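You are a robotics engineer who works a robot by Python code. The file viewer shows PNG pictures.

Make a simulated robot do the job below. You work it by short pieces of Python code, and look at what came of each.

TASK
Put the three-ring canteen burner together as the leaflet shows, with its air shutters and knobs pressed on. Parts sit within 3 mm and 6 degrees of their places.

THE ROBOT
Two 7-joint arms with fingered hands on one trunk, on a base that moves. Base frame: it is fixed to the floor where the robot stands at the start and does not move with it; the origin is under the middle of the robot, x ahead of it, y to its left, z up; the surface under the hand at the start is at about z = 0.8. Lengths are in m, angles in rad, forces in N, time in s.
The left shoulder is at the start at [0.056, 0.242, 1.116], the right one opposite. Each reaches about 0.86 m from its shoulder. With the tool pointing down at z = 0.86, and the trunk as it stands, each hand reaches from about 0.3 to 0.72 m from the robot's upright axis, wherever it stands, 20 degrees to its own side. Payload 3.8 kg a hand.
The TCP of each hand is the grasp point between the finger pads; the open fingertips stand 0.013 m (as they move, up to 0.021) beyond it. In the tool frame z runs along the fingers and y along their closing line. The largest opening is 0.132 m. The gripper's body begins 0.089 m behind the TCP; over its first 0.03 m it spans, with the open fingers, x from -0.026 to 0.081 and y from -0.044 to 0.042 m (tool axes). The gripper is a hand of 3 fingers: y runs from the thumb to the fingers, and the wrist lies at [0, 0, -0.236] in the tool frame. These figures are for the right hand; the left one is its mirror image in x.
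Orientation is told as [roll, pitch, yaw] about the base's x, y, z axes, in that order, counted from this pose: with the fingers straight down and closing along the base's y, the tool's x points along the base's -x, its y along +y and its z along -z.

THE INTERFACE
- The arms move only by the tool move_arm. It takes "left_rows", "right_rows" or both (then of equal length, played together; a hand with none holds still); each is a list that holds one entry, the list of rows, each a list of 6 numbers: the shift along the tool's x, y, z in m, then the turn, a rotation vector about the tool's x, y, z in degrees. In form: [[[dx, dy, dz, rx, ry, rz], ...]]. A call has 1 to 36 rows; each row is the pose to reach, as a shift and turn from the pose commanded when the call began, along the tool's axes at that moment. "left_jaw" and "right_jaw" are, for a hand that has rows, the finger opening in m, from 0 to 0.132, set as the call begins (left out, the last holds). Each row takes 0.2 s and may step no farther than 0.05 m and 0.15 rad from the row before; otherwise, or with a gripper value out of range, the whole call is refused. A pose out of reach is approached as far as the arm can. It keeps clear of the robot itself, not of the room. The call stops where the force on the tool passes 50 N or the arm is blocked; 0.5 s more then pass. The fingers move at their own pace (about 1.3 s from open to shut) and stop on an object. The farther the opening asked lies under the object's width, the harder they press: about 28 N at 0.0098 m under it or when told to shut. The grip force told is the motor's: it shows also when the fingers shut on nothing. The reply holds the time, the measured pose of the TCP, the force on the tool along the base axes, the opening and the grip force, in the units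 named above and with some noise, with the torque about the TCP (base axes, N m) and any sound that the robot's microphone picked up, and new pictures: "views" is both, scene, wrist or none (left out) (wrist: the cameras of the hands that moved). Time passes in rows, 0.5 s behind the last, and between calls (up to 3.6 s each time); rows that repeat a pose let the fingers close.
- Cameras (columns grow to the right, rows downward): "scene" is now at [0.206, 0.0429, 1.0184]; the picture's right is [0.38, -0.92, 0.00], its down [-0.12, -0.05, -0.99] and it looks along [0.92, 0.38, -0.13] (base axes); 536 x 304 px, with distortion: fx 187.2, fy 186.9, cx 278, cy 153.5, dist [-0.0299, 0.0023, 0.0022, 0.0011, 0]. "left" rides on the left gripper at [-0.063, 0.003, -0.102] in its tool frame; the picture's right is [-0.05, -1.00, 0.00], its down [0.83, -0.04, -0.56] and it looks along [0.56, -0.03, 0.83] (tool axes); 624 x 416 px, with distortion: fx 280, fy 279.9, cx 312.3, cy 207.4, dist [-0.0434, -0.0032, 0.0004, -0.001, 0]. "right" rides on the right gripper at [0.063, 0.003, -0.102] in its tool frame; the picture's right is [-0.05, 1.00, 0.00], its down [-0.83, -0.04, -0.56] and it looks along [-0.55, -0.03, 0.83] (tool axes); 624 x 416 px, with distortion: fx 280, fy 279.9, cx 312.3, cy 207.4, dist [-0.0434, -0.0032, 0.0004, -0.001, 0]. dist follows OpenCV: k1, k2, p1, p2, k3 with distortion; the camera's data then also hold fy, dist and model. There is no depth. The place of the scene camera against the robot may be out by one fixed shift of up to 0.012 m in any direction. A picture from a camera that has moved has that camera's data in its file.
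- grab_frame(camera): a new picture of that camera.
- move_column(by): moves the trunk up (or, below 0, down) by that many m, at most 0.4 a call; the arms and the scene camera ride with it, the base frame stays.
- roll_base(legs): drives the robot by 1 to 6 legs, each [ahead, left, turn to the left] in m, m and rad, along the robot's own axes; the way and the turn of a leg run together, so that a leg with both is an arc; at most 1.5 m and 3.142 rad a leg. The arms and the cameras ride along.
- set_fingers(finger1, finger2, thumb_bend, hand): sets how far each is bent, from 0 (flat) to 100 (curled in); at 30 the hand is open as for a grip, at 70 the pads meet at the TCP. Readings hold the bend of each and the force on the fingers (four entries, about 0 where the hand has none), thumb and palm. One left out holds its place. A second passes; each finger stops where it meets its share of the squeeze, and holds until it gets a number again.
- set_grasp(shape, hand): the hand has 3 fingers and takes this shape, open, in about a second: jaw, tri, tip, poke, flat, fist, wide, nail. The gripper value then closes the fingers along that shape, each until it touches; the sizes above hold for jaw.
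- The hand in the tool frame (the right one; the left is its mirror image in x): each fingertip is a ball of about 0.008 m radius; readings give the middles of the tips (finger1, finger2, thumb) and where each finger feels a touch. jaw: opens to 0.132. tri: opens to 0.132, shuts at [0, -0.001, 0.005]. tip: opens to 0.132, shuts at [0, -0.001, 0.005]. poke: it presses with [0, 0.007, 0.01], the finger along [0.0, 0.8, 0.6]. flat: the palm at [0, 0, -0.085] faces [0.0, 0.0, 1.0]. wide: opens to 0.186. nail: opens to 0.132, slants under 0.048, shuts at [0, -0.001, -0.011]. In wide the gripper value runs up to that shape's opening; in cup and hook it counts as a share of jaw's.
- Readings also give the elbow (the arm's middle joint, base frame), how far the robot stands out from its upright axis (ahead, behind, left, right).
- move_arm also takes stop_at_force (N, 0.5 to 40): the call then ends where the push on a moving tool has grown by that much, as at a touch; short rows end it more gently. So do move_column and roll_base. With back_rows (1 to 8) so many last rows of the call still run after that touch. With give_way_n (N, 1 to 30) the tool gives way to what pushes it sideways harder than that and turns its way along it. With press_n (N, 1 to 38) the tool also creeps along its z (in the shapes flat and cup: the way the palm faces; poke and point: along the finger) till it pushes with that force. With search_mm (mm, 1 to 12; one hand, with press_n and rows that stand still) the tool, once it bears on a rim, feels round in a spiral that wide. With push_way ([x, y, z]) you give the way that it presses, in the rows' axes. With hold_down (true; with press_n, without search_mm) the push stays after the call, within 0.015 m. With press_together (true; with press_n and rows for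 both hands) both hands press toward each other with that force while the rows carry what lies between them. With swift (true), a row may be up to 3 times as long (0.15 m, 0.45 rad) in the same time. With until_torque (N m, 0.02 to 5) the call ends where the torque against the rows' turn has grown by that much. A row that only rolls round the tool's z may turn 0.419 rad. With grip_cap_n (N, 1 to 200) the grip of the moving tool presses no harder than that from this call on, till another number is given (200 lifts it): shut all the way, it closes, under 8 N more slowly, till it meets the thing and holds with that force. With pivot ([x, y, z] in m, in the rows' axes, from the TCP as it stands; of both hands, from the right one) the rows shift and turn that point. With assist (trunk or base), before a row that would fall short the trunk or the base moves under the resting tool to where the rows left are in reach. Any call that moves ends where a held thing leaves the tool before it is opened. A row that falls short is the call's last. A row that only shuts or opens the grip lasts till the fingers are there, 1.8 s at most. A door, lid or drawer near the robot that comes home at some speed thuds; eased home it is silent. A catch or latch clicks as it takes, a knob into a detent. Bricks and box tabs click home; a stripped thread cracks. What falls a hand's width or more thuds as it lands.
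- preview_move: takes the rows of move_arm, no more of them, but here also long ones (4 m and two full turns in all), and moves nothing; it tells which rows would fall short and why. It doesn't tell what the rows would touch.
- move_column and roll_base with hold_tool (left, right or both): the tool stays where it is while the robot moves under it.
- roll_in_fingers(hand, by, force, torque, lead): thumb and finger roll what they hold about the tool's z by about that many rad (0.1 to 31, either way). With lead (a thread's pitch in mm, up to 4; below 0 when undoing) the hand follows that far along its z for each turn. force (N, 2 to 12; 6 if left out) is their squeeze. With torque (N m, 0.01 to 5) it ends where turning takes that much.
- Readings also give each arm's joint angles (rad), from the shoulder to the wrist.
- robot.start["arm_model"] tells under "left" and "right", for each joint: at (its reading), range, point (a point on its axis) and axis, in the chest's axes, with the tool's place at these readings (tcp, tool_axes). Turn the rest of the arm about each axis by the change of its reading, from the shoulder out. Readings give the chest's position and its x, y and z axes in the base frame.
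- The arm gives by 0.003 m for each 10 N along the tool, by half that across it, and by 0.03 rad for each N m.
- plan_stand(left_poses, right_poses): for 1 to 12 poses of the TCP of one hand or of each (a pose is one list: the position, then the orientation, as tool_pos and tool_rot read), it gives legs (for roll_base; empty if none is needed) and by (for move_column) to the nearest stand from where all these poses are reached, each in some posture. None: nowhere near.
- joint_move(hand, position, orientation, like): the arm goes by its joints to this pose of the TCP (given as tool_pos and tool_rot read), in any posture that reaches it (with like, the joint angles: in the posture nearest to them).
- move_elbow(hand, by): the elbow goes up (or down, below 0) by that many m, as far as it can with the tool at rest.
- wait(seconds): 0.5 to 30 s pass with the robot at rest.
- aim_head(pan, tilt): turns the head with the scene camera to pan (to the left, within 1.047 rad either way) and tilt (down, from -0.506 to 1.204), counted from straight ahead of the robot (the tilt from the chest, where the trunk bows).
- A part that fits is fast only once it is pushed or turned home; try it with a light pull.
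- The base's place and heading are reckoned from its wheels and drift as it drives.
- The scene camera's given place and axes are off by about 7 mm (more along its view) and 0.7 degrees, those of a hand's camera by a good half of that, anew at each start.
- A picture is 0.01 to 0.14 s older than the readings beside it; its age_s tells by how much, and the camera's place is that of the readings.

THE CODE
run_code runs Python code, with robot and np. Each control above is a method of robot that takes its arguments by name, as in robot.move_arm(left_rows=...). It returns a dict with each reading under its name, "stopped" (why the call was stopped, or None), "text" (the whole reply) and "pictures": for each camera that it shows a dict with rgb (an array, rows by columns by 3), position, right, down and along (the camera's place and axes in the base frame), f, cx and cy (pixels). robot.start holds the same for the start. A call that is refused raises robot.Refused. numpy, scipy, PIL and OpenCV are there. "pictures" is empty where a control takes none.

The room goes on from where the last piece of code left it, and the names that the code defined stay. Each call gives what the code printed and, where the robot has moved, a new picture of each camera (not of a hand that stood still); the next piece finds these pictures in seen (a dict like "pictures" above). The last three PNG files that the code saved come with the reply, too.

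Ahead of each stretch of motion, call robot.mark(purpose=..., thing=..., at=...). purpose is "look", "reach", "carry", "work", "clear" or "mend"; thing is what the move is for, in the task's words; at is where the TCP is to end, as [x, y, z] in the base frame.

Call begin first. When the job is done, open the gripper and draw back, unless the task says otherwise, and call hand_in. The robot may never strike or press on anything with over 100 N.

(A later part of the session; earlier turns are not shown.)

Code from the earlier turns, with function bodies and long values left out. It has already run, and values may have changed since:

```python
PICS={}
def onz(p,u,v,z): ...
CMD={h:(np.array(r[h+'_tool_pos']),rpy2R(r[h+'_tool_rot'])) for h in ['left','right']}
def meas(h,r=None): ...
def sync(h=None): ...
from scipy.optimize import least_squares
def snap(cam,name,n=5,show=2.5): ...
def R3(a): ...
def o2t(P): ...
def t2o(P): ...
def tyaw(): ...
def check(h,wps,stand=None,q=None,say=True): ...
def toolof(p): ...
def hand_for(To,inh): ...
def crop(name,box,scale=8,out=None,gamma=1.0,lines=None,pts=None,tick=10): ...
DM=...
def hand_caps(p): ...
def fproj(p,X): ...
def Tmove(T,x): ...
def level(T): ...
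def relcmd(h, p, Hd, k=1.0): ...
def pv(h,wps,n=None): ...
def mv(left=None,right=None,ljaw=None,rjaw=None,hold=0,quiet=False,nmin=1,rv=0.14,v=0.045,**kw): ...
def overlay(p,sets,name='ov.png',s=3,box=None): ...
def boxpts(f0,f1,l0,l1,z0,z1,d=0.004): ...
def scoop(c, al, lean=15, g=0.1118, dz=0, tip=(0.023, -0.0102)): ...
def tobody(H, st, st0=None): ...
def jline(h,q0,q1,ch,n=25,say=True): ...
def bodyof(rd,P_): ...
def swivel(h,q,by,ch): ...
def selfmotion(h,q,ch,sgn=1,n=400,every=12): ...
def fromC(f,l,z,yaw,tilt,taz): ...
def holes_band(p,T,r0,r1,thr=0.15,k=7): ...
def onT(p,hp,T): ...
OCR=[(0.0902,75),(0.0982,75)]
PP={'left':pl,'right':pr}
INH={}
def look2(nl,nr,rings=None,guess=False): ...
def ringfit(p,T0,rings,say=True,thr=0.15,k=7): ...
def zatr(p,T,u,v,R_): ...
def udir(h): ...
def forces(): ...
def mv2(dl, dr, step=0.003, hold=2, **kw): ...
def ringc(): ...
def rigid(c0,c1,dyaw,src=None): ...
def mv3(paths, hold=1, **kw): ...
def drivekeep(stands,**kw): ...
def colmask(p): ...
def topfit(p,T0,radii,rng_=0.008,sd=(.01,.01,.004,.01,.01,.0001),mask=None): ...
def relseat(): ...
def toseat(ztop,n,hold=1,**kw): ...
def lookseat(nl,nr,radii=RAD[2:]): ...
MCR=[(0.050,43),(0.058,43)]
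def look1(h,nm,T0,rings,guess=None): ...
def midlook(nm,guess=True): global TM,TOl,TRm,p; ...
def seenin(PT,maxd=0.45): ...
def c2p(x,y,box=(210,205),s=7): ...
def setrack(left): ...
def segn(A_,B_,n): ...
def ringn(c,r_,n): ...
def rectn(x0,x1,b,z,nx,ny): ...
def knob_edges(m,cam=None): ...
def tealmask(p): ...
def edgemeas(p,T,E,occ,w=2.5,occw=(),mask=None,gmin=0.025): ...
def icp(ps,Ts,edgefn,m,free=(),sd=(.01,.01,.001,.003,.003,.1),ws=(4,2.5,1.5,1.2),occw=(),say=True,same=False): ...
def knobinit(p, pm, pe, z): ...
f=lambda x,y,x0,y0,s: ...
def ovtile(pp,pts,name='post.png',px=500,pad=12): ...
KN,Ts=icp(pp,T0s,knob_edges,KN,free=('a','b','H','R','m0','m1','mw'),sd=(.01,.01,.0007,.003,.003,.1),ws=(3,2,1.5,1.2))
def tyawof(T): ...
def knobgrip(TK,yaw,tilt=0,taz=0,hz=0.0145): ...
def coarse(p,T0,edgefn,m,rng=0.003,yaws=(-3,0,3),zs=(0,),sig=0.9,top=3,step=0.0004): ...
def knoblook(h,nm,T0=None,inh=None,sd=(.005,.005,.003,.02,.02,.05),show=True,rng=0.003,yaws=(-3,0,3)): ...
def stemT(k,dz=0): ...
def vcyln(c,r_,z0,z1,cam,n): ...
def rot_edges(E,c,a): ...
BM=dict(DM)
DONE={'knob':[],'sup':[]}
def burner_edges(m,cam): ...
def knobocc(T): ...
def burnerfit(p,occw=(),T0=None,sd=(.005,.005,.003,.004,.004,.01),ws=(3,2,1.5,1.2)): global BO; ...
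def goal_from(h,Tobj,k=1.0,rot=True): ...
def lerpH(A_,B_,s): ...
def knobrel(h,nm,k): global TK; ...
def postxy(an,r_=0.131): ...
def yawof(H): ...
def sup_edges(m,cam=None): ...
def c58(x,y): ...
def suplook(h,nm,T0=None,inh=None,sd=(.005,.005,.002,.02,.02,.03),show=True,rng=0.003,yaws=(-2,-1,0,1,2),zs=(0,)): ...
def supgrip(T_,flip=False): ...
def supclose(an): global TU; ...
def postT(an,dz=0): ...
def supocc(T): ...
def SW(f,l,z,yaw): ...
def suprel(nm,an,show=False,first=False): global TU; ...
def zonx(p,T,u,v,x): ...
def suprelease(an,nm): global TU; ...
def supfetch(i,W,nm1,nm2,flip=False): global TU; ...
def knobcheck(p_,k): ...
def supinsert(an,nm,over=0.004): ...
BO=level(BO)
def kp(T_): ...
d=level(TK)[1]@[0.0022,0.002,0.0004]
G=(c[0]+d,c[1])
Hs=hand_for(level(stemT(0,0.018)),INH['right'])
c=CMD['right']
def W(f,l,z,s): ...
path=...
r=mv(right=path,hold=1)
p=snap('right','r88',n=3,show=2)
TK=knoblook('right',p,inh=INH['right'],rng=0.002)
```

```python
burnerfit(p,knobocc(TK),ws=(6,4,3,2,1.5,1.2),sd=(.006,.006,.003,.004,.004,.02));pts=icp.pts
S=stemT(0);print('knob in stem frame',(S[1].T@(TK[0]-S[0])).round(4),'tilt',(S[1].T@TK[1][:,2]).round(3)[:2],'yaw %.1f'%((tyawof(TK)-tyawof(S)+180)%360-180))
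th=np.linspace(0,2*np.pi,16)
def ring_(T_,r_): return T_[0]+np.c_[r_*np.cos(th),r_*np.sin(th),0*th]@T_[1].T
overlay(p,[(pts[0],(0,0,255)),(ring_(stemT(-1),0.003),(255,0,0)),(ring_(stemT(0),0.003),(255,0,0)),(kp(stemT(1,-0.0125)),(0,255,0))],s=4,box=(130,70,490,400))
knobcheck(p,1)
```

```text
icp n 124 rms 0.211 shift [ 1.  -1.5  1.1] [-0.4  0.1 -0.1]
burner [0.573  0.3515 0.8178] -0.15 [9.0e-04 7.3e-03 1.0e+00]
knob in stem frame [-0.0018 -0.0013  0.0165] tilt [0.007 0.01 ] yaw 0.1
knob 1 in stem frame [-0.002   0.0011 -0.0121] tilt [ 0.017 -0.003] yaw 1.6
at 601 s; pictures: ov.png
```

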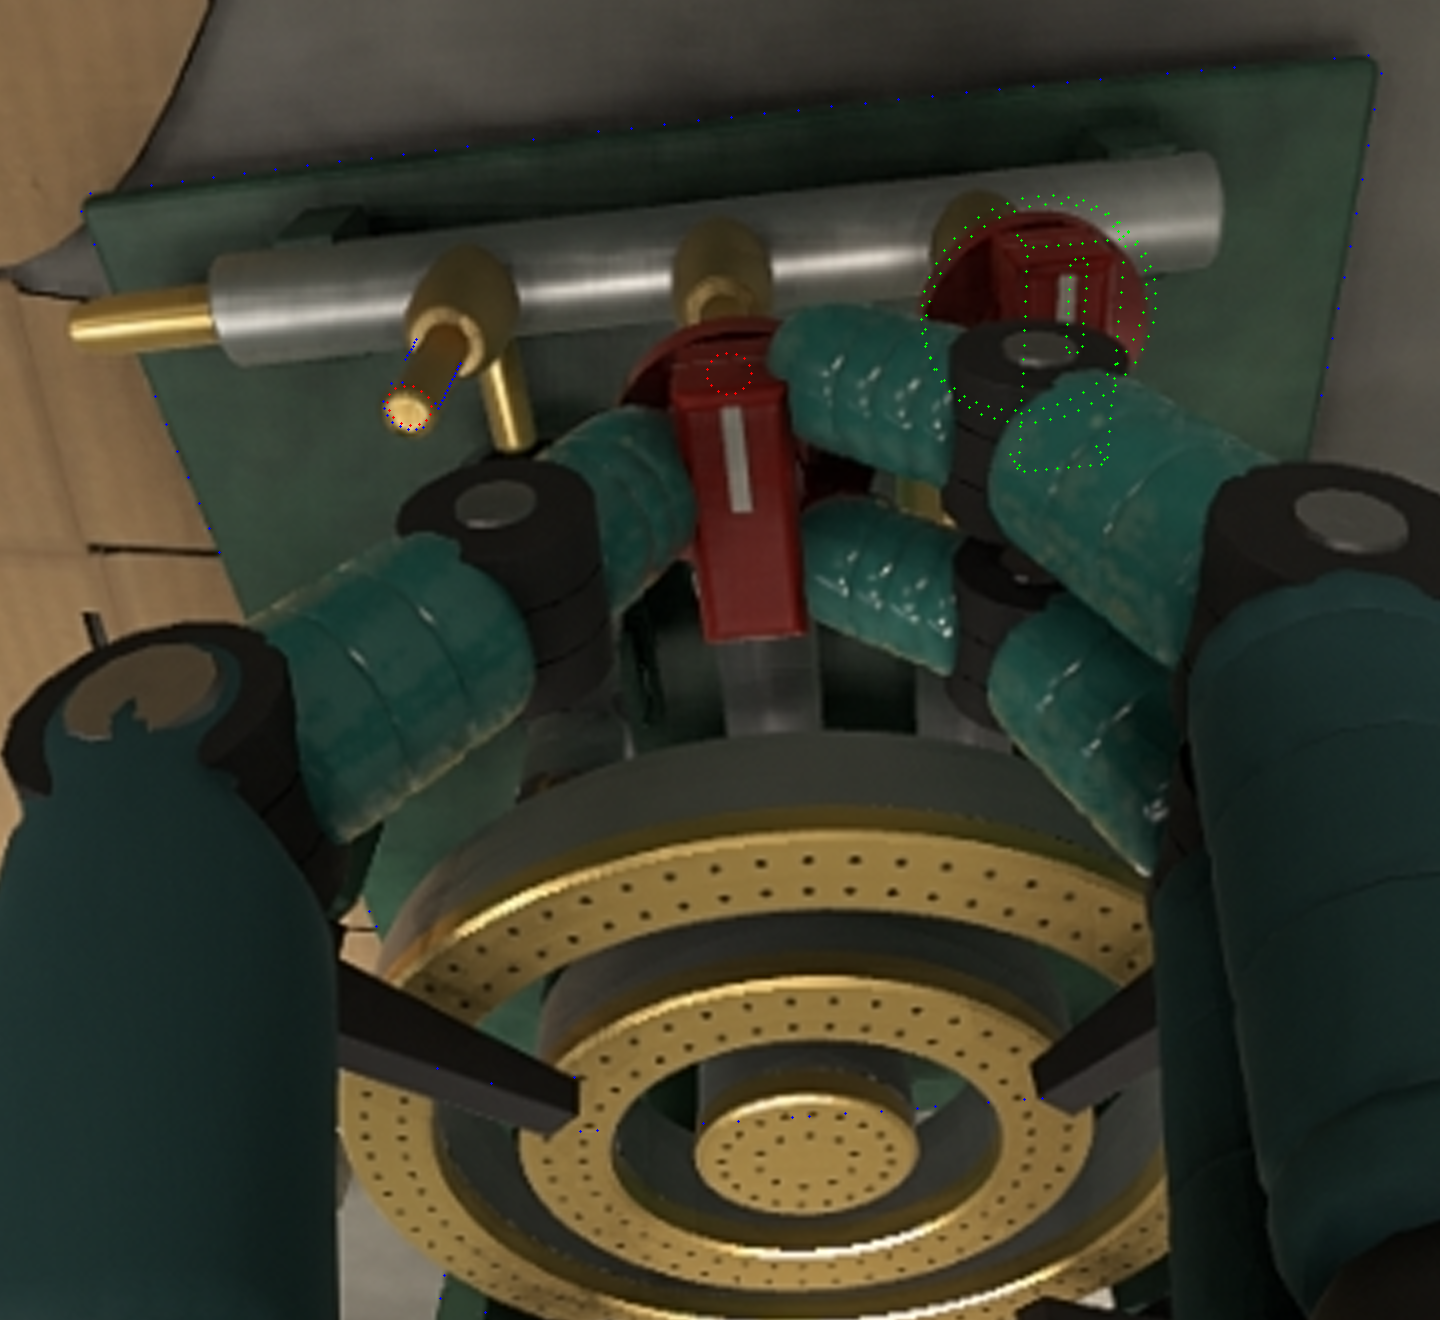

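```python
print(BM); print(DM)
crop('r88',(215,105,425,195),scale=7,out='c1',gamma=0.7)
```

```text
{'sa': np.float64(-0.186), 'sp': 0.044, 'hs': np.float64(0.0754), 'rs': np.float64(0.0036), 'Rp': np.float64(0.135), 'Lp': np.float64(0.0286), 'Wp': np.float64(0.0225), 'hp': np.float64(0.0802), 'hr': np.float64(0.048), 'rr': np.float64(0.0108), 'ri': np.float64(0.0078), 'fo': np.float64(0.0165), 'fi': np.float64(0.0123), 'hf': np.float64(0.0066), 'F1a': np.float64(-0.0314), 'F3a': np.float64(-0.0832), 'w': np.float64(0.1232), 'a0': np.float64(-0.2038), 'a1': np.float64(0.1241), 'P1a': np.float64(0.0106), 'P1b': np.float64(0.0943), 'P2a': np.float64(0.0537), 'P2b': np.float64(0.0003), 'P3a': np.float64(0.0836), 'P3b': np.float64(-0.0431), 'P4a': np.float64(-0.0184), 'P4b': np.float64(-0.0508), 'Li': 0.0189, 'Wi': 0.013, 'zs0': 0.056}
{'sa': np.float64(-0.186), 'sp': 0.044, 'hs': np.float64(0.0754), 'rs': np.float64(0.0036), 'Rp': np.float64(0.135), 'Lp': np.float64(0.0286), 'Wp': np.float64(0.0225), 'hp': np.float64(0.0802), 'hr': np.float64(0.048), 'rr': np.float64(0.0108), 'ri': np.float64(0.0078), 'fo': np.float64(0.0165), 'fi': np.float64(0.0123), 'hf': np.float64(0.0066), 'F1a': np.float64(-0.0314), 'F3a': np.float64(-0.0832), 'w': np.float64(0.1232), 'a0': np.float64(-0.2038), 'a1': np.float64(0.1241), 'P1a': np.float64(0.0106), 'P1b': np.float64(0.0943), 'P2a': np.float64(0.0537), 'P2b': np.float64(0.0003), 'P3a': np.float64(0.0836), 'P3b': np.float64(-0.0431), 'P4a': np.float64(-0.0184), 'P4b': np.float64(-0.0508)}
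at 601 s; pictures: c1.png
```

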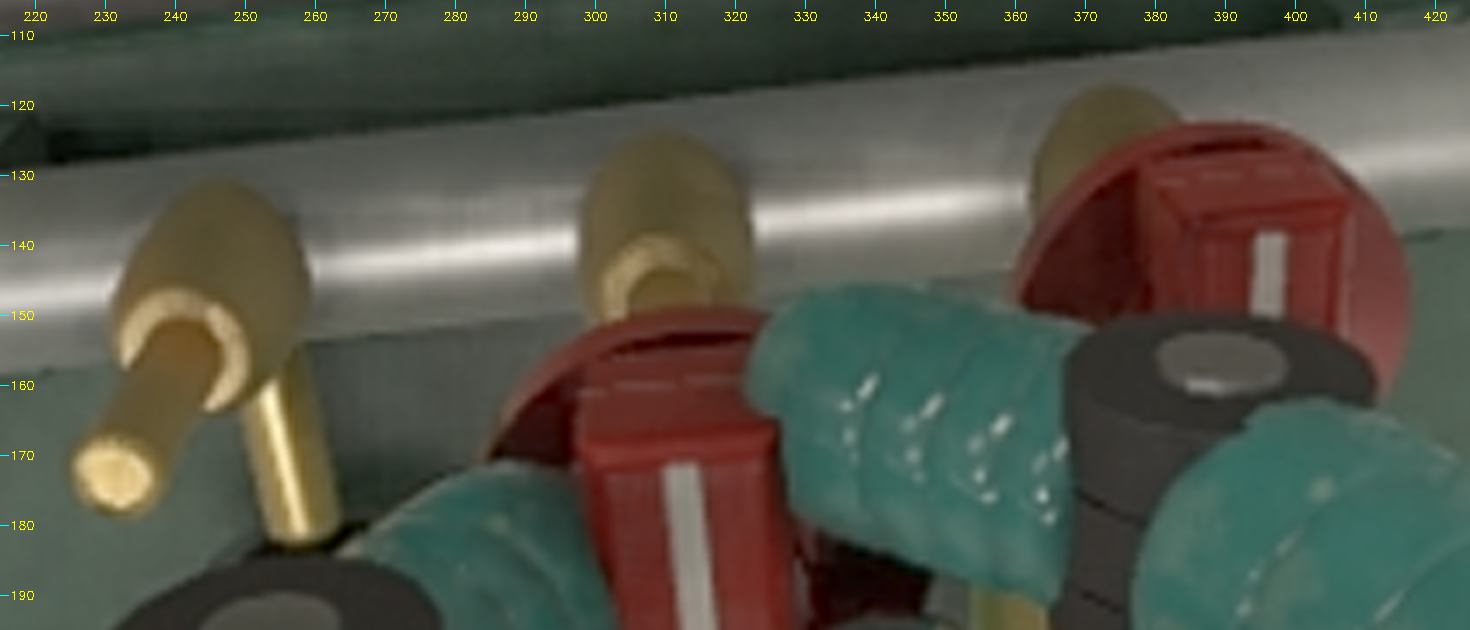

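```python
def inB(uv,z): 
    X=onz(p,*uv,BO[0][2]+z);return (BO[1].T@(X-BO[0])).round(4)
print('stem top R',inB((231.6,172.7),0.0754))
for z in (0.048,0.05,0.052,0.054):print(z,'collar R',inB((240.8,155.2),z),'collar M',inB((310.2,146.8),z))
for uv in ((247,131),(310.3,123.8),(374,117.2)):print('valve foot',inB(uv,0.025))
DONE['knob']=[1]
BOs=BO
T1=icp([p],[stemT(1,-0.0125)],knob_edges,KN,sd=(.004,.004,.004,.005,.005,.05),ws=(5,3,2,1.5,1.2),occw=hand_caps(p))[1][0];print('left knob',(BO[1].T@(T1[0]-BO[0])).round(4),tyawof(T1));ovtile([p],icp.pts,px=700,pad=20)
To=ringfit(p,(BO[0]+[0,0,0.0815],np.eye(3)),OCR);print('outer cap',(BO[1].T@(To[0]-BO[0])).round(4),To[1][:,2].round(4))
Tm=ringfit(p,(BO[0]+[0,0,0.0815],np.eye(3)),MCR);print('mid cap',(BO[1].T@(Tm[0]-BO[0])).round(4),Tm[1][:,2].round(4))
print('cam',(BO[1].T@(p['position']-BO[0])).round(4))
```

```text
stem top R [-0.1847 -0.0447  0.0747]
0.048 collar R [-0.1839 -0.0454  0.0473] collar M [-0.1848 -0.0008  0.0476]
0.05 collar R [-0.1846 -0.0448  0.0493] collar M [-0.1855 -0.0008  0.0496]
0.052 collar R [-0.1854 -0.0442  0.0513] collar M [-0.1863 -0.0007  0.0516]
0.054 collar R [-0.1862 -0.0436  0.0533] collar M [-0.187  -0.0006  0.0536]
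valve foot [-0.1922 -0.0438  0.0243]
valve foot [-0.1926  0.0002  0.0246]
valve foot [-0.1927  0.0435  0.0249]
icp n 69 rms 0.232 shift [-2.5  0.7 -1.7] [-0.   0.1  0.7]
left knob [-0.1835  0.0433  0.0612] -179.39976920663173
holefit n 61 of 61 rms px 0.102
outer cap [ 0.0025 -0.0014  0.0811] [-0.0042  0.      1.    ]
holefit n 67 of 67 rms px 0.108
mid cap [ 0.0017 -0.0019  0.0814] [-0.0036  0.0022  1.    ]
cam [-0.2473  0.0048  0.2152]
at 601 s; pictures: post.png
```

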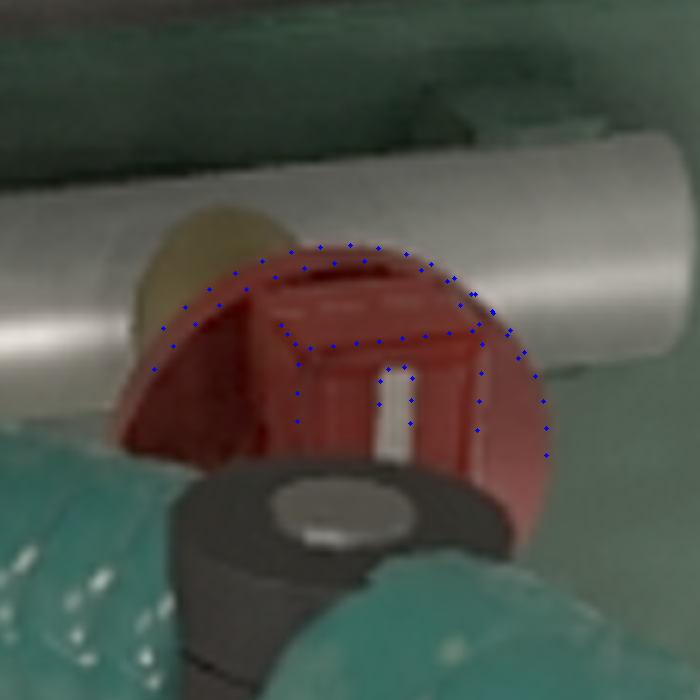

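```python
BO=(BO[0]+BO[1]@[0.0016,-0.0007,-0.0005],level(BO)[1])
S=stemT(0);print('knob in stem frame',(S[1].T@(TK[0]-S[0])).round(4))
G=goal_from('right',level(stemT(0,0.003)));c=CMD['right'];print((G[0]-c[0]).round(4))
r=mv3({'right':[lerpH(c,G,s) for s in (0.5,0.85,1.0)]},hold=1)
p=snap('right','r89',n=4,show=0);TK=knoblook('right',p,inh=INH['right'],rng=0.001,show=False)
def stem_edges(m,cam):
    return np.vstack([ringn([0,0,0],BM['rs'],20),vcyln(np.zeros(2),BM['rs'],-0.02,0,cam,16)]),[('cyl',np.zeros(2),BM['rs']-0.0001,-0.04,-0.0001)]
def refs(p):
    To=ringfit(p,(BO[0]+[0,0,0.0815],np.eye(3)),OCR,say=False);print('outer cap',(BO[1].T@(To[0]-BO[0])).round(4),To[1][:,2].round(4))
    for k in (1,0,-1):
        if k in DONE['knob']:
            T1=icp([p],[stemT(k,-0.0125)],knob_edges,KN,sd=(.004,.004,.002,.005,.005,.05),ws=(5,3,2,1.5,1.2),occw=hand_caps(p)+knobocc(TK),say=False)[1][0];print('knob',k,(BO[1].T@(T1[0]-BO[0])).round(4),round(tyawof(T1),1),len(icp.pts[0]))
    print('held',(BO[1].T@(TK[0]-BO[0])).round(4),TK[1][:,2].round(3),round(tyawof(TK),1))
refs(p)
crop('r89',(205,105,435,205),scale=6,out='c1',gamma=0.7,lines=[ring_(stemT(-1),0.0036),ring_(stemT(0,-0.0245),0.0036)])
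```

```text
knob in stem frame [-0.0005 -0.0026  0.0175]
[ 0.0001 -0.0026 -0.0144]
t 601.9 stopped None
  right [0.3841 0.3498 0.9162] [0.1 1.  8. ] err [0.0016 0.0001 0.0027] ff [7.4, 7.0, 0.0, 0.0, 14.4, 0.0] elb [0.565 0.109 1.176]
icp n 107 rms 0.211 shift [ 0.4 -0.1  0.8] [ 0.4  0.6 -0.3]
knob [0.3857 0.3511 0.8972] yaw -180.2 up [-0.016  0.     1.   ] tips in knob [[0.0141, -0.0117, 0.0145], [-0.0098, -0.011, 0.0144], [0.0034, 0.0125, 0.0149]]
outer cap [0.0001 0.0003 0.0813] [-4.e-03  2.e-04  1.e+00]
knob 1 [-0.1863  0.0445  0.0626] -177.8 36
held [-0.1888 -0.0002  0.0799] [-0.016  0.     1.   ] -180.2
at 602 s; pictures: scene, right, c1.png
```

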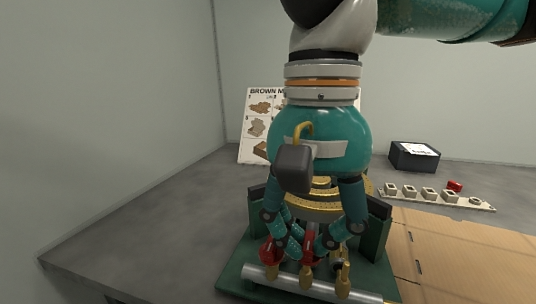

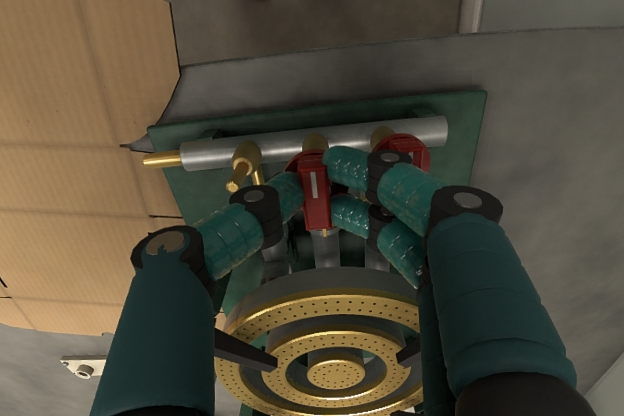

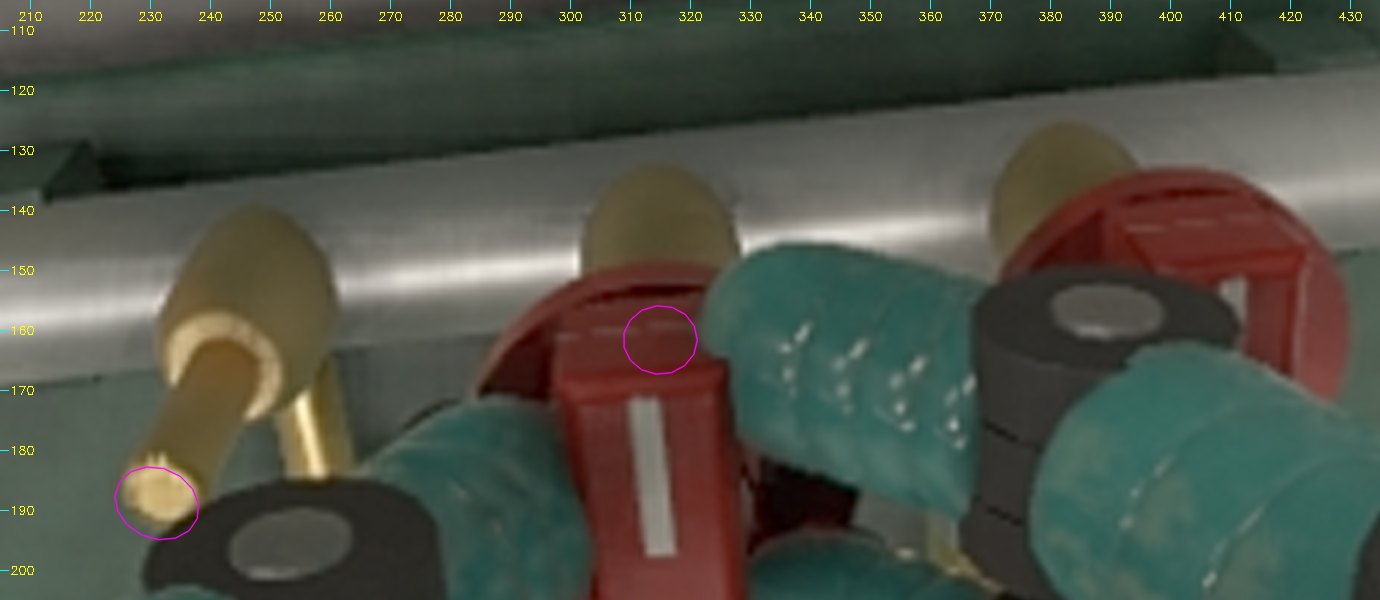

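```python
c=CMD['right'];G=(c[0]+BO[1]@[0.0032,0.0003,-0.002],c[1])
r=mv3({'right':[G]},hold=1)
p=snap('right','r90',n=4,show=0);TK=knoblook('right',p,inh=INH['right'],rng=0.001,show=False,sd=(.002,.002,.0007,.01,.01,.03));refs(p)
crop('r90',(205,105,435,205),scale=6,out='c1',gamma=0.7,lines=[ring_(stemT(-1),0.0036),ring_(stemT(0,-0.0245),0.0036)])
```

```text
t 602.4 stopped None
  right [0.3863 0.3488 0.9131] [0.1 1.  8. ] err [ 0.0009 -0.0013  0.0016] ff [7.4, 6.9, 0.0, 0.0, 14.4, 0.0] elb [0.567 0.105 1.176]
icp n 108 rms 0.207 shift [ 0.1  0.2 -0. ] [0.  0.2 0. ]
knob [0.3888 0.3519 0.8932] yaw -180.2 up [-0.017  0.002  1.   ] tips in knob [[0.0142, -0.0117, 0.0146], [-0.0097, -0.011, 0.0144], [0.0035, 0.0125, 0.015]]
outer cap [-0.0002  0.0017  0.0791] [-0.0018  0.0013  1.    ]
knob 1 [-0.1863  0.0443  0.0634] -179.9 30
held [-0.1857  0.0006  0.0758] [-0.017  0.002  1.   ] -180.2
at 602 s; pictures: scene, right, c1.png
```

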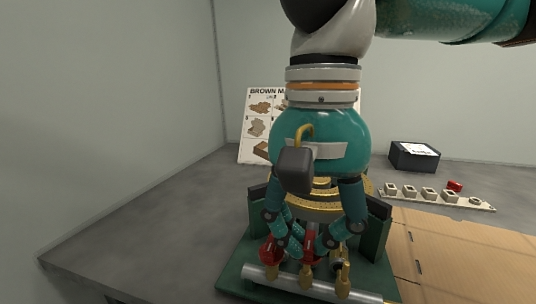

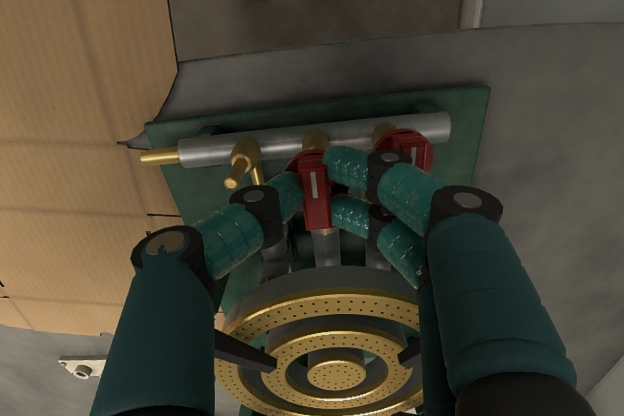

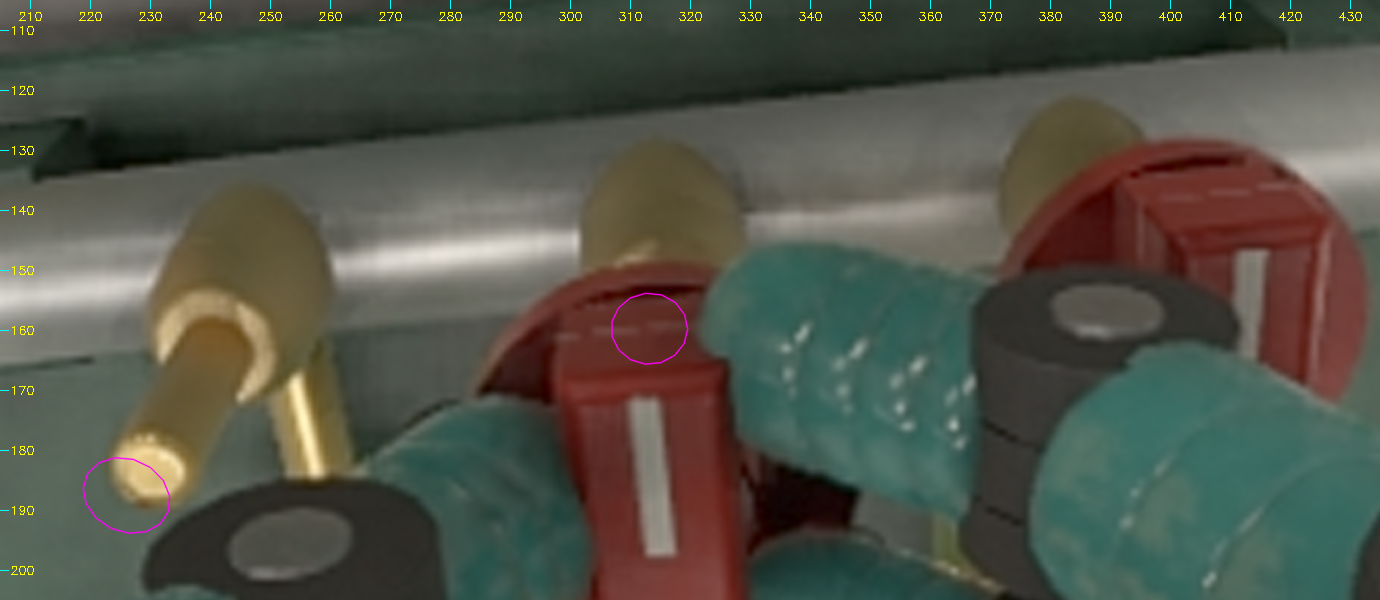

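```python
def jointfit(p,held=None,say=True):
    # one rigid pose from plate/post/stem edges and the cap's holes
    global BO
    occ=(knobocc(held) if held is not None else [])+hand_caps(p)
    B0=level(BO)
    ringfit(p,(B0[0]+[0,0,0.0815],np.eye(3)),OCR,say=False);To=ringfit(p,(B0[0]+[0,0,0.0815],np.eye(3)),OCR,say=False);hp=ringfit.hp.copy()
    Q=onT(p,hp,To);r_=np.hypot(Q[:,0],Q[:,1]);RR=np.array([q[0] for q in OCR]);rad=RR[np.abs(r_[:,None]-RR).argmin(1)]
    HW=(np.c_[Q[:,:2]/r_[:,None]*rad[:,None],0*r_])@To[1].T  # hole offsets from cap centre (world axes)
    HB=HW@B0[1]
    B0=(B0[0]+0.6*(To[0]-[0,0,0.0815]-B0[0]),B0[1]);x=np.zeros(9)
    for w in (4,3,2,1.5,1.2):
        T=Tmove(B0,x[:6]);cm=T[1].T@(p['position']-T[0]);E,oc=burner_edges(BM,cm);idx,tg,nn,wt=edgemeas(p,T,E,oc,w=w,occw=occ);P=E[idx,:3]
        isstem=(np.abs(P[:,0]-BM['sa'])<0.005)&(P[:,2]>0.05)
        def res(x):
            T=Tmove(B0,x[:6]);e=((fproj(p,P@T[1].T+T[0])-tg)*nn).sum(1)*wt*np.where(isstem,1.5,0.7);e=np.sign(e)*np.sqrt(np.log1p((e/(0.3*w))**2))*0.3*w
            h=(fproj(p,(HB@R3(x[8]).T+[x[6],x[7],0.0815])@T[1].T+T[0])-hp).ravel()*0.5
            return np.r_[e,h,0.6*x[:6]/np.array([.005,.005,.004,.006,.006,.02]),0.6*x[6:8]/0.0005,x[8]]
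        s=least_squares(res,x,x_scale=[.001]*3+[.02]*3+[.001,.001,.02]);x=s.x
    BO=Tmove(B0,x[:6]);jointfit.pts=P@BO[1].T+BO[0]
    if say: print('burner',o2t(BO[0]).round(4),'%.2f'%tyawof(BO),BO[1][:,2].round(4),'cap off',x[6:8].round(4),'n',len(P),isstem.sum(),'rms %.2f'%np.sqrt(np.mean(s.fun[:len(P)]**2)))
    return BO
for nm,uv in (('r88',(231.6,172.7)),('r89',(231.2,186.4)),('r90',(229.8,183.3))):
    p=PICS[nm];H=toolof(p);Tk=(H[0]+H[1]@INH['right'][0],H[1]@INH['right'][1]);jointfit(p,Tk)
    X=onT(p,np.array([uv]),stemT(-1))[0];S=stemT(0)
    print(nm,'stem R top off (stem frame)',X.round(4),'held',(S[1].T@(Tk[0]-S[0])).round(4),'tilt',(S[1].T@Tk[1][:,2]).round(3)[:2])
overlay(p,[(jointfit.pts,(0,0,255)),(ring_(stemT(-1),0.0036),(255,0,0)),(kp(stemT(1,-0.0125)),(0,255,0))],s=4,box=(130,70,500,260))
```

```text
burner [0.5749 0.3512 0.8176] -0.07 [0.0031 0.002  1.    ] cap off [ 0.     -0.0005] n 121 35 rms 0.27
r88 stem R top off (stem frame) [ 0.001  -0.0005  0.1611] held [ 0.0004 -0.0022  0.0173] tilt [ 0.022 -0.003]
burner [0.5741 0.3518 0.8172] -0.08 [1.e-04 6.e-04 1.e+00] cap off [ 0.0003 -0.0006] n 118 29 rms 0.25
r89 stem R top off (stem frame) [0.001  0.0004 0.1502] held [0.0023 0.001  0.0046] tilt [ 0.019 -0.003]
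burner [0.5737 0.3532 0.815 ] -0.01 [0.0017 0.0015 1.    ] cap off [ 0.0001 -0.0006] n 116 36 rms 0.28
r90 stem R top off (stem frame) [0.0006 0.0002 0.1471] held [-0.001   0.0014  0.0025] tilt [ 0.019 -0.004]
at 602 s; pictures: ov.png
```

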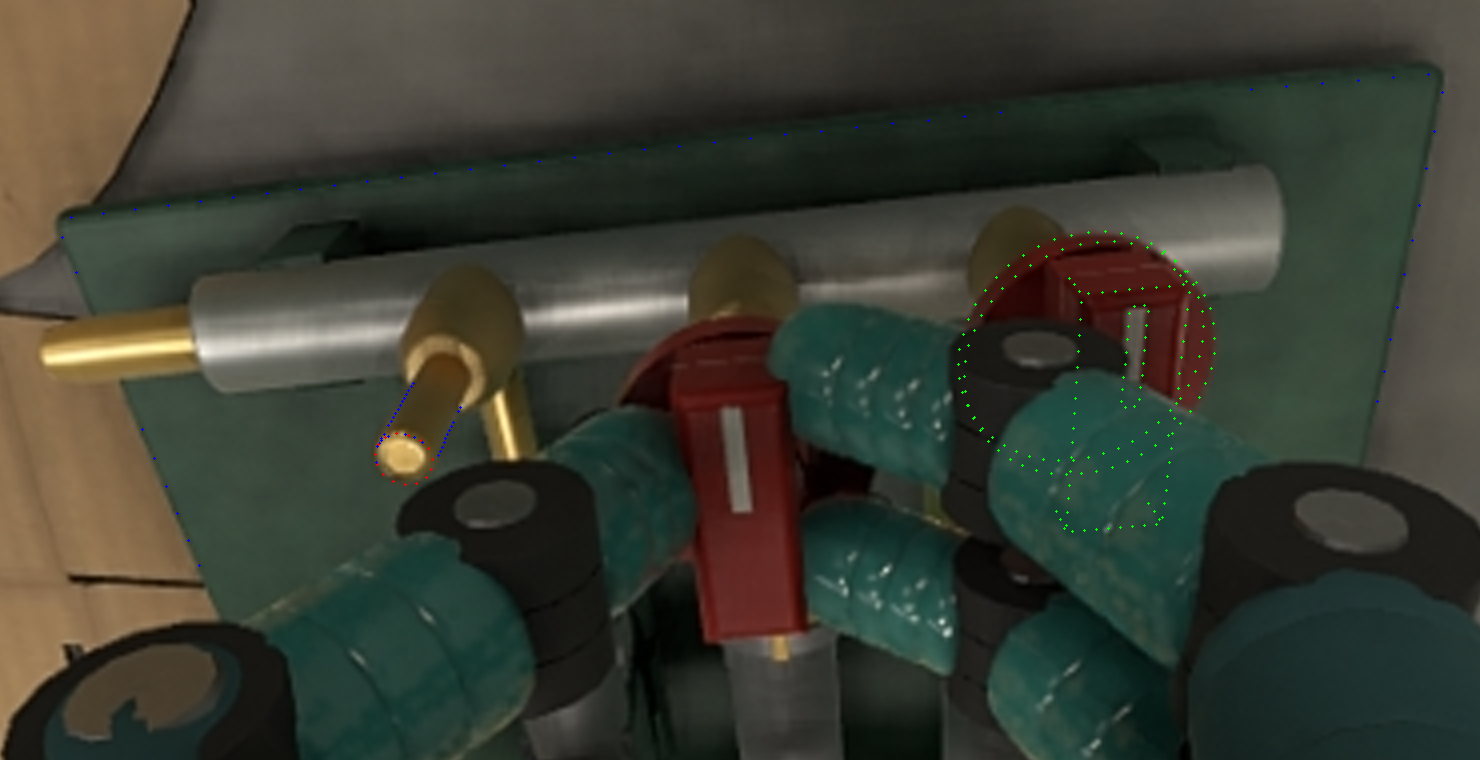

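```python
c=CMD['right'];d=BO[1]@[-0.0007,0.0005,0]
robot.mark(purpose='work',thing='knob',at=list(map(float,meas('right')[0]+[0,0,-0.015])))
ps=[(c[0]+d+[0,0,-z],c[1]) for z in (0.0015,0.004,0.007,0.010,0.013,0.016,0.018,0.020)]
r=mv3({'right':ps},hold=1,stop_at_force=10);print(r['text'])
if r['stopped']: sync('right')
def knobrel2(nm,k,show=False):
    global TK
    TK=knoblook('right',nm,inh=INH['right'],rng=0.002,show=show,sd=(.002,.002,.001,.02,.02,.03));jointfit(PP['right'],TK);S=stemT(k)
    print('>> knob in stem frame',(S[1].T@(TK[0]-S[0])).round(4),'tilt',(S[1].T@TK[1][:,2]).round(3)[:2],'yaw %.1f'%((tyawof(TK)-tyawof(S)+180)%360-180))
knobrel2('r91',0,True)
```

```text
t 604.8 stopped stopped in row 9 (right hand): the force on the tool changed by as much as was asked; the commanded pose now lies on the row's line, as far along as the tool got
!! CMD stale
  right [0.3851 0.3509 0.8978] [0.1 1.  8. ] err [-0.0007  0.0005 -0.0137] ff [10.6, 9.8, 0.1, 0.0, 20.8, 0.0] elb [0.561 0.107 1.168]
time_s: 604.8
left_tool_pos: [0.0115, 0.6177, 1.0316]
left_tool_rot: [-0.019, 0.074, -2.315]
left_wrist_force: [-0.3, 0.1, 0.3]
left_moment: [0.0, 0.01, 0.0]
left_width: 0.0258
left_grip_force: 0.1
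left_shape: wide
left_bend: [62.0, 62.0, 62.0]
left_finger forces: [0.0, 0.0, 0.0, 0.1, 0.1, 0.1]
left_fingertips: [[-0.0122, 0.021, 0.0047], [0.0123, 0.0214, 0.0051], [-0.0001, -0.022, 0.0035]]
left_joint angles: [2.452, 1.091, -2.21, 2.244, -1.14, 0.929, 2.555]
left_elbow: [-0.2515, 0.604, 1.4293]
right_tool_pos: [0.3033, 0.4254, 0.8978]
right_tool_rot: [0.001, 0.017, 0.14]
right_wrist_force: [0.5, 0.6, 0.3]
right_moment: [-0.03, -0.01, 0.01]
right_width: 0.0086
right_grip_force: 22.0
right_shape: jaw
right_bend: [68.0, 68.0, 68.0]
right_finger forces: [10.6, 9.8, 0.1, 0.0, 20.8, 0.0]
right_fingertips: [[0.0117, 0.0113, 0.0047], [-0.0122, 0.0118, 0.004], [0.001, -0.0112, 0.0032]]
right_touch: [[0.0109, 0.0061, 0.0053], [-0.0119, 0.0071, 0.0039], [0.0, -0.0059, 0.0048]]
right_joint angles: [1.194, 1.175, -1.19, 2.32, 1.408, -1.468, 0.771]
right_elbow: [0.5228, 0.2196, 1.1676]
right joints allow a turn about the tool's z of: [2.269, -3.665]
trunk travel left (down, up): [-0.484, -0.002]
robot x, y, heading: [-0.008, 0.2376, 1.087]
stands out: [0.378, 0.28, 0.459, 0.546]
chest position: [-0.0189, 0.2207, 1.1848]
chest axes: [[0.4641, 0.8789, -0.1103], [-0.8843, 0.4669, 0.0], [0.0515, 0.0976, 0.9939]]
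head pan, tilt: [-0.648, 0.351]
heard: snap
stopped in row 9 (right hand): the force on the tool changed by as much as was asked; the commanded pose now lies on the row's line, as far along as the tool got
icp n 100 rms 0.190 shift [ 0.1  0.2 -0.2] [ 0.  -0.6  0.7]
knob [0.3882 0.3535 0.8792] yaw -179.6 up [-0.009  0.002  1.   ] tips in knob [[0.0145, -0.0116, 0.0147], [-0.0094, -0.0107, 0.0147], [0.0051, 0.0115, 0.0157]]
burner [0.5736 0.3533 0.8165] -0.22 [0.0014 0.0028 1.    ] cap off [-0.     -0.0006] n 90 12 rms 0.24
>> knob in stem frame [-0.0005  0.0007 -0.0131] tilt [ 0.01  -0.001] yaw 0.6
at 605 s; pictures: scene, right, post.png
```

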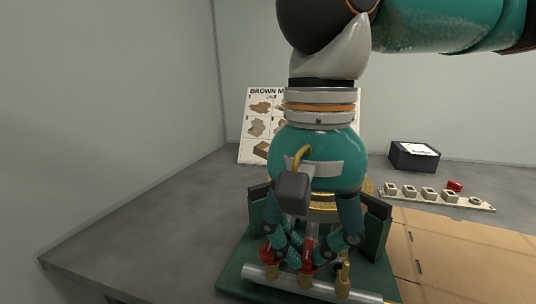

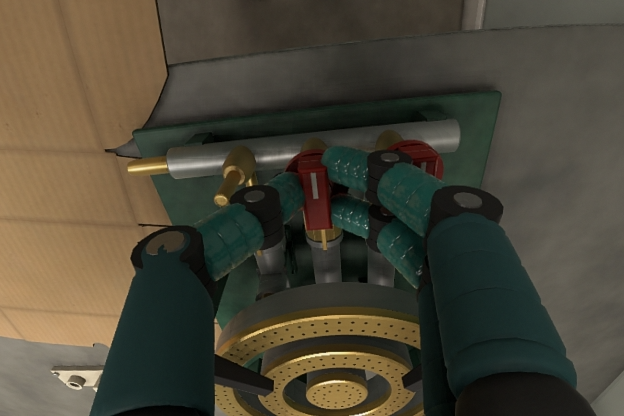

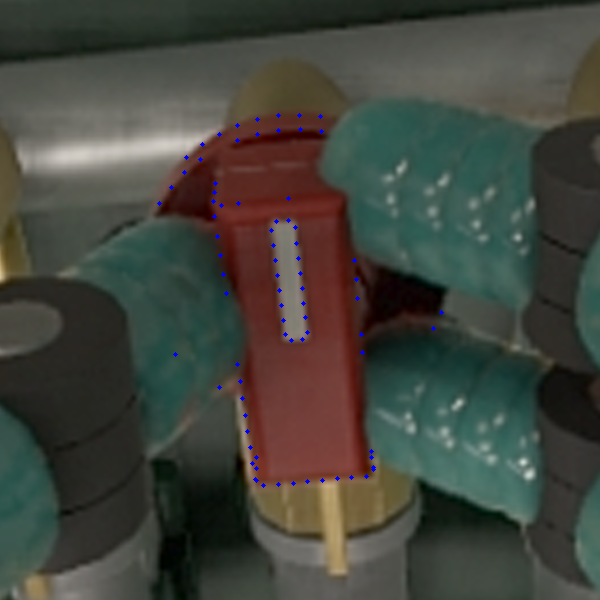

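```python
DONE['knob'].append(0)
TKB=(t2o([0.778,-0.022,0.801]),R3(np.radians(-156+tyaw())))
G=knobgrip(TKB,24);Hh=(G[0]+[0,0,0.038],G[1]);c=CMD['right'];up=(c[0]+[0,0,0.03],c[1])
def W(f,l,z,s): return (t2o([f,l,z]),lerpH(c,Hh,s)[1])
path=[W(0.395,0.335,0.948,0.03),W(0.45,0.25,0.955,0.2),W(0.60,0.10,0.94,0.6),W(0.755,-0.008,0.895,0.95),(Hh[0],Hh[1],0.025)]
check('right',[up]+[w[:2] for w in path]+[G])
print(pv('right',[up]+[w[:2] for w in path]+[G])['text'][:600])
```

```text
right err max 0.0000/0.000 end 0.0000 q [ 0.79  1.69 -1.51  1.06  2.23 -0.95 -1.75] elbowT [ 0.527 -0.059  1.215] {'rack': (0.023, 'f+0'), 'labelbox': (0.062, 'f-1')}
every row is in reach
right fingertips at the last pose, as now bent (base frame): [[0.745, 0.138, 0.821], [0.764, 0.152, 0.822], [0.767, 0.127, 0.823]]
at 605 s; pictures: scene
```

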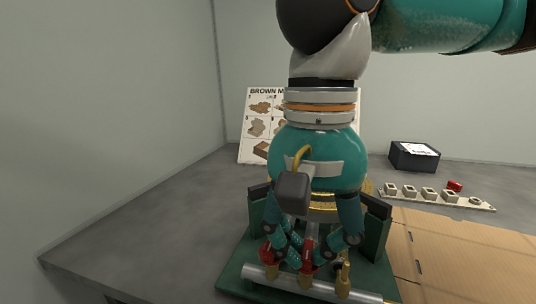

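```python
robot.mark(purpose='clear',thing='knob',at=list(map(float,up[0])))
r=mv3({'right':[(c[0]+[0,0,z],c[1]) for z in (0,0.0005,0.003,0.013,0.03)]},hold=0,right_jaw=0.022)
p=snap('right','r92',n=3,show=0);jointfit(p);knobcheck(p,0);ovtile([p],icp.pts,px=600,pad=60,name='k0.png')
S=stemT(0);T_=icp([p],[stemT(0,-0.0125)],knob_edges,KN,sd=(.0006,.0006,.004,.02,.02,.05),ws=(2.5,1.5,1.2),say=False)[1][0]
ok=abs((S[1].T@(T_[0]-S[0]))[2]+0.0125)<0.004
if ok:
    robot.mark(purpose='reach',thing='knob',at=list(map(float,G[0])))
    r=mv(right=path,rjaw=0.028,hold=1)
    p=snap('right','r93',n=3,show=2)
```

```text
t 607.0 stopped None
  right [0.3856 0.3527 0.9343] [0.7 0.7 8. ] err [0.0002 0.0019 0.0065] ff [0.0, 0.0, 0.1, 0.0, 0.1, 0.0] elb [0.567 0.108 1.186]
burner [0.5742 0.353  0.8178] -0.09 [0.0029 0.0013 1.    ] cap off [-0.0001 -0.0004] n 121 34 rms 0.27
knob 0 in stem frame [-0.0001  0.0001 -0.0129] tilt [ 0.01  -0.001] yaw -0.1
t 611.5 stopped: None | base [-0.008, 0.2376, 1.087] chest [-0.0191, 0.2204, 1.1851]
right pos [0.7607, 0.1367, 0.8645] rot [ 0.2 -0.6 35.1] F [0.3, -0.6, 1.2] M [0.03, 0.01, 0.01] w 0.0278 g 0.1 q [0.813, 1.778, -1.457, 1.127, 2.196, -1.018, -1.724] elb [0.5147, 0.0366, 1.2401]
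  >> right joints allow a turn about the tool's z of: [4.712, -1.222]
  T [ 0.7787 -0.0201  0.8645] err [0.0006 0.0016 0.006 ] elbowT [ 0.518 -0.071  1.24 ] ff [0.0, 0.1, 0.1, 0.1, 0.0, 0.0]
at 612 s; pictures: scene, right, k0.png, r93.png
```

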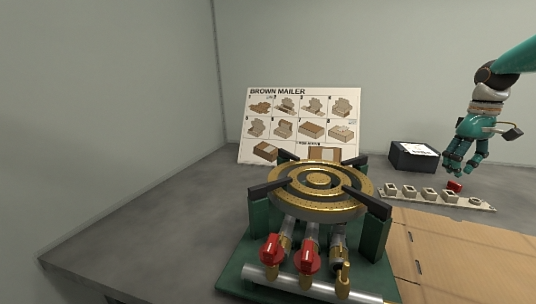

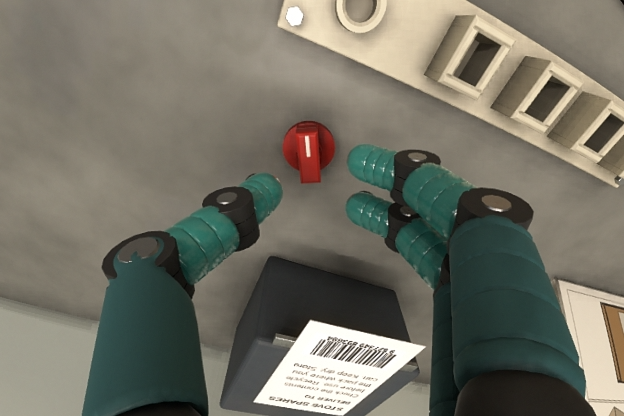

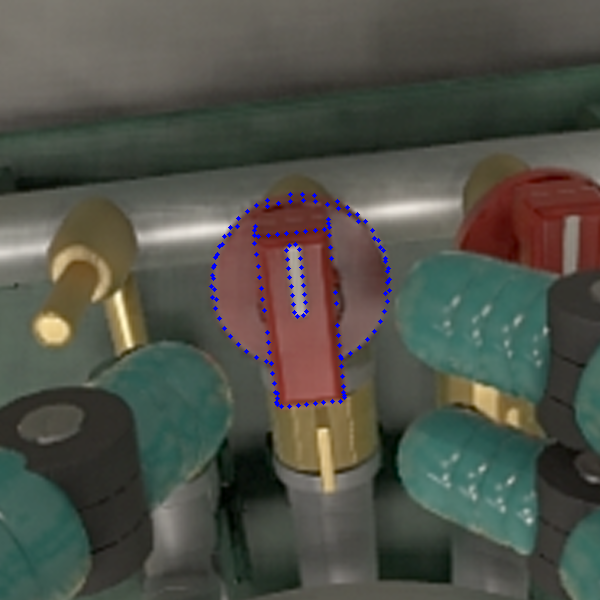

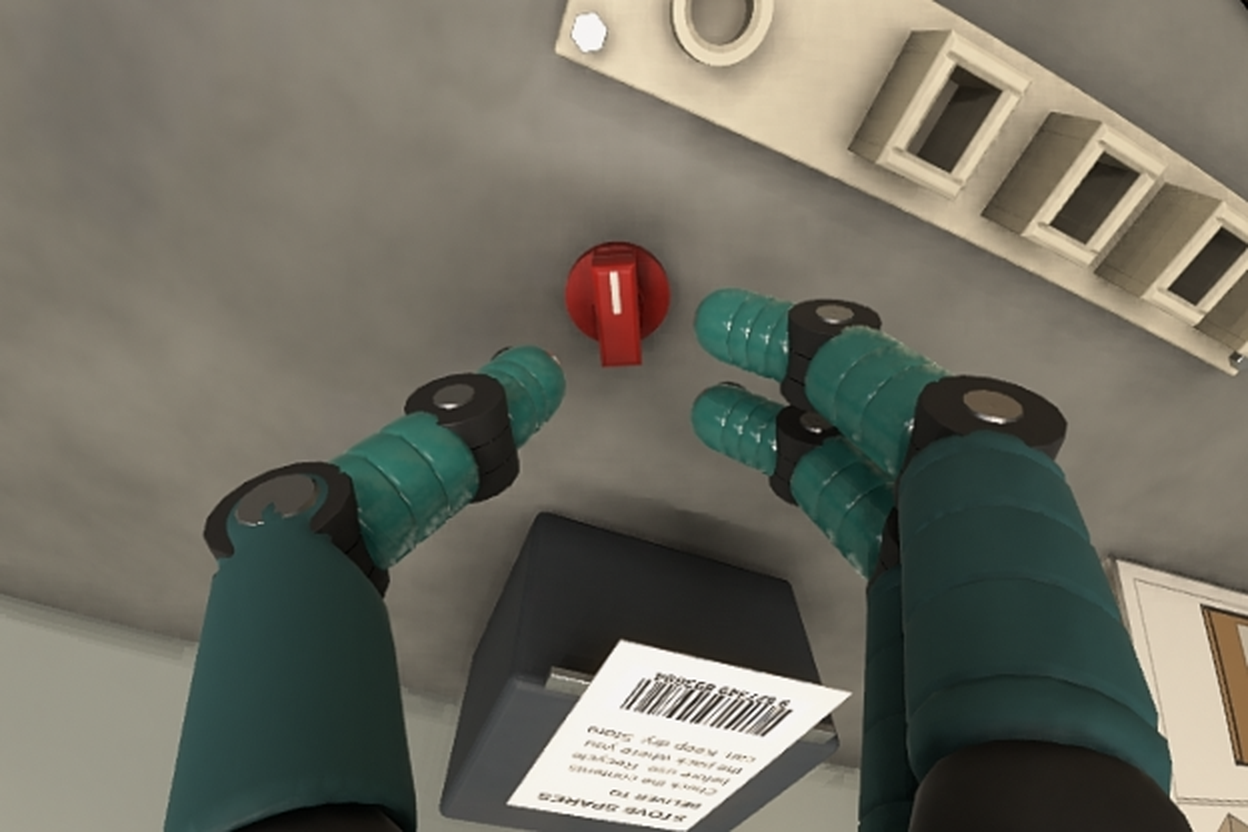

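```python
p=PICS['r93'];T0=knobinit(p,(307,132),(310.5,182),0.801);print(o2t(T0[0]),tyawof(T0))
TK=knoblook('right',p,T0,rng=0.004)
yaw=tyawof(TK)+180-3
G=relcmd('right',p,knobgrip(TK,yaw),k=1.0);print(yaw,(G[0]-CMD['right'][0]).round(4));check('right',[knobgrip(TK,yaw)])
```

```text
[ 0.78216    -0.01975477  0.801     ] -155.49667798425816
icp n 161 rms 0.172 shift [-0.8 -0.1 -1.6] [ 0.1 -0.3  0.6]
knob [ 0.783  -0.0197  0.7994] yaw -154.9 up [0.003 0.004 1.   ] tips in knob [[0.015, -0.025, 0.0586], [-0.0086, -0.0246, 0.0592], [0.0043, 0.0204, 0.06]]
22.140333007577794 [ 0.0045  0.0004 -0.0449]
right err max 0.0000/0.000 end 0.0000 q [ 0.77  1.67 -1.48  1.02  2.22 -0.97 -1.72] elbowT [ 0.528 -0.056  1.208] {'labelbox': (0.057, 'f-2'), 'rack': (0.027, 'f+0')}
at 612 s; pictures: post.png
```

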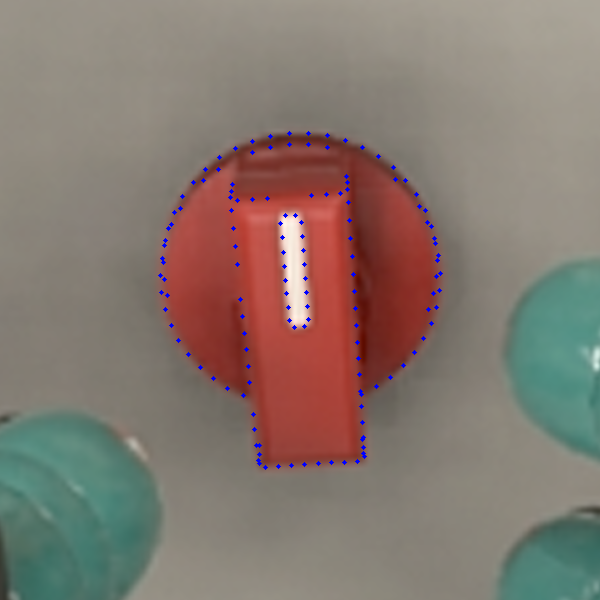

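```python
c=CMD['right'];G=(G[0]+[0,0,0.0005],c[1])
d=G[0]-c[0];ps=[(c[0]+np.r_[d[:2]*a,d[2]*s],c[1]) for a,s in ((0.5,0.3),(0.9,0.65),(1,0.9),(1,1))]
r=mv3({'right':ps},hold=1)
TK=knoblook('right','r94',TK)
```

```text
t 612.8 stopped None
  right [ 0.7844 -0.0222  0.8186] [ 0.2 -0.6 35.1] err [0.0021 0.0003 0.0045] ff [0.1, 0.1, 0.0, 0.0, 0.0, 0.1] elb [ 0.527 -0.059  1.208]
icp n 155 rms 0.194 shift [0.4 0.  0.9] [0.1 0.3 0.1]
knob [ 0.7827 -0.0206  0.8003] yaw -154.7 up [-0.002  0.002  1.   ] tips in knob [[0.0099, -0.0217, 0.0139], [-0.0137, -0.0212, 0.0144], [-0.0007, 0.0238, 0.0151]]
at 613 s; pictures: scene, right, post.png
```

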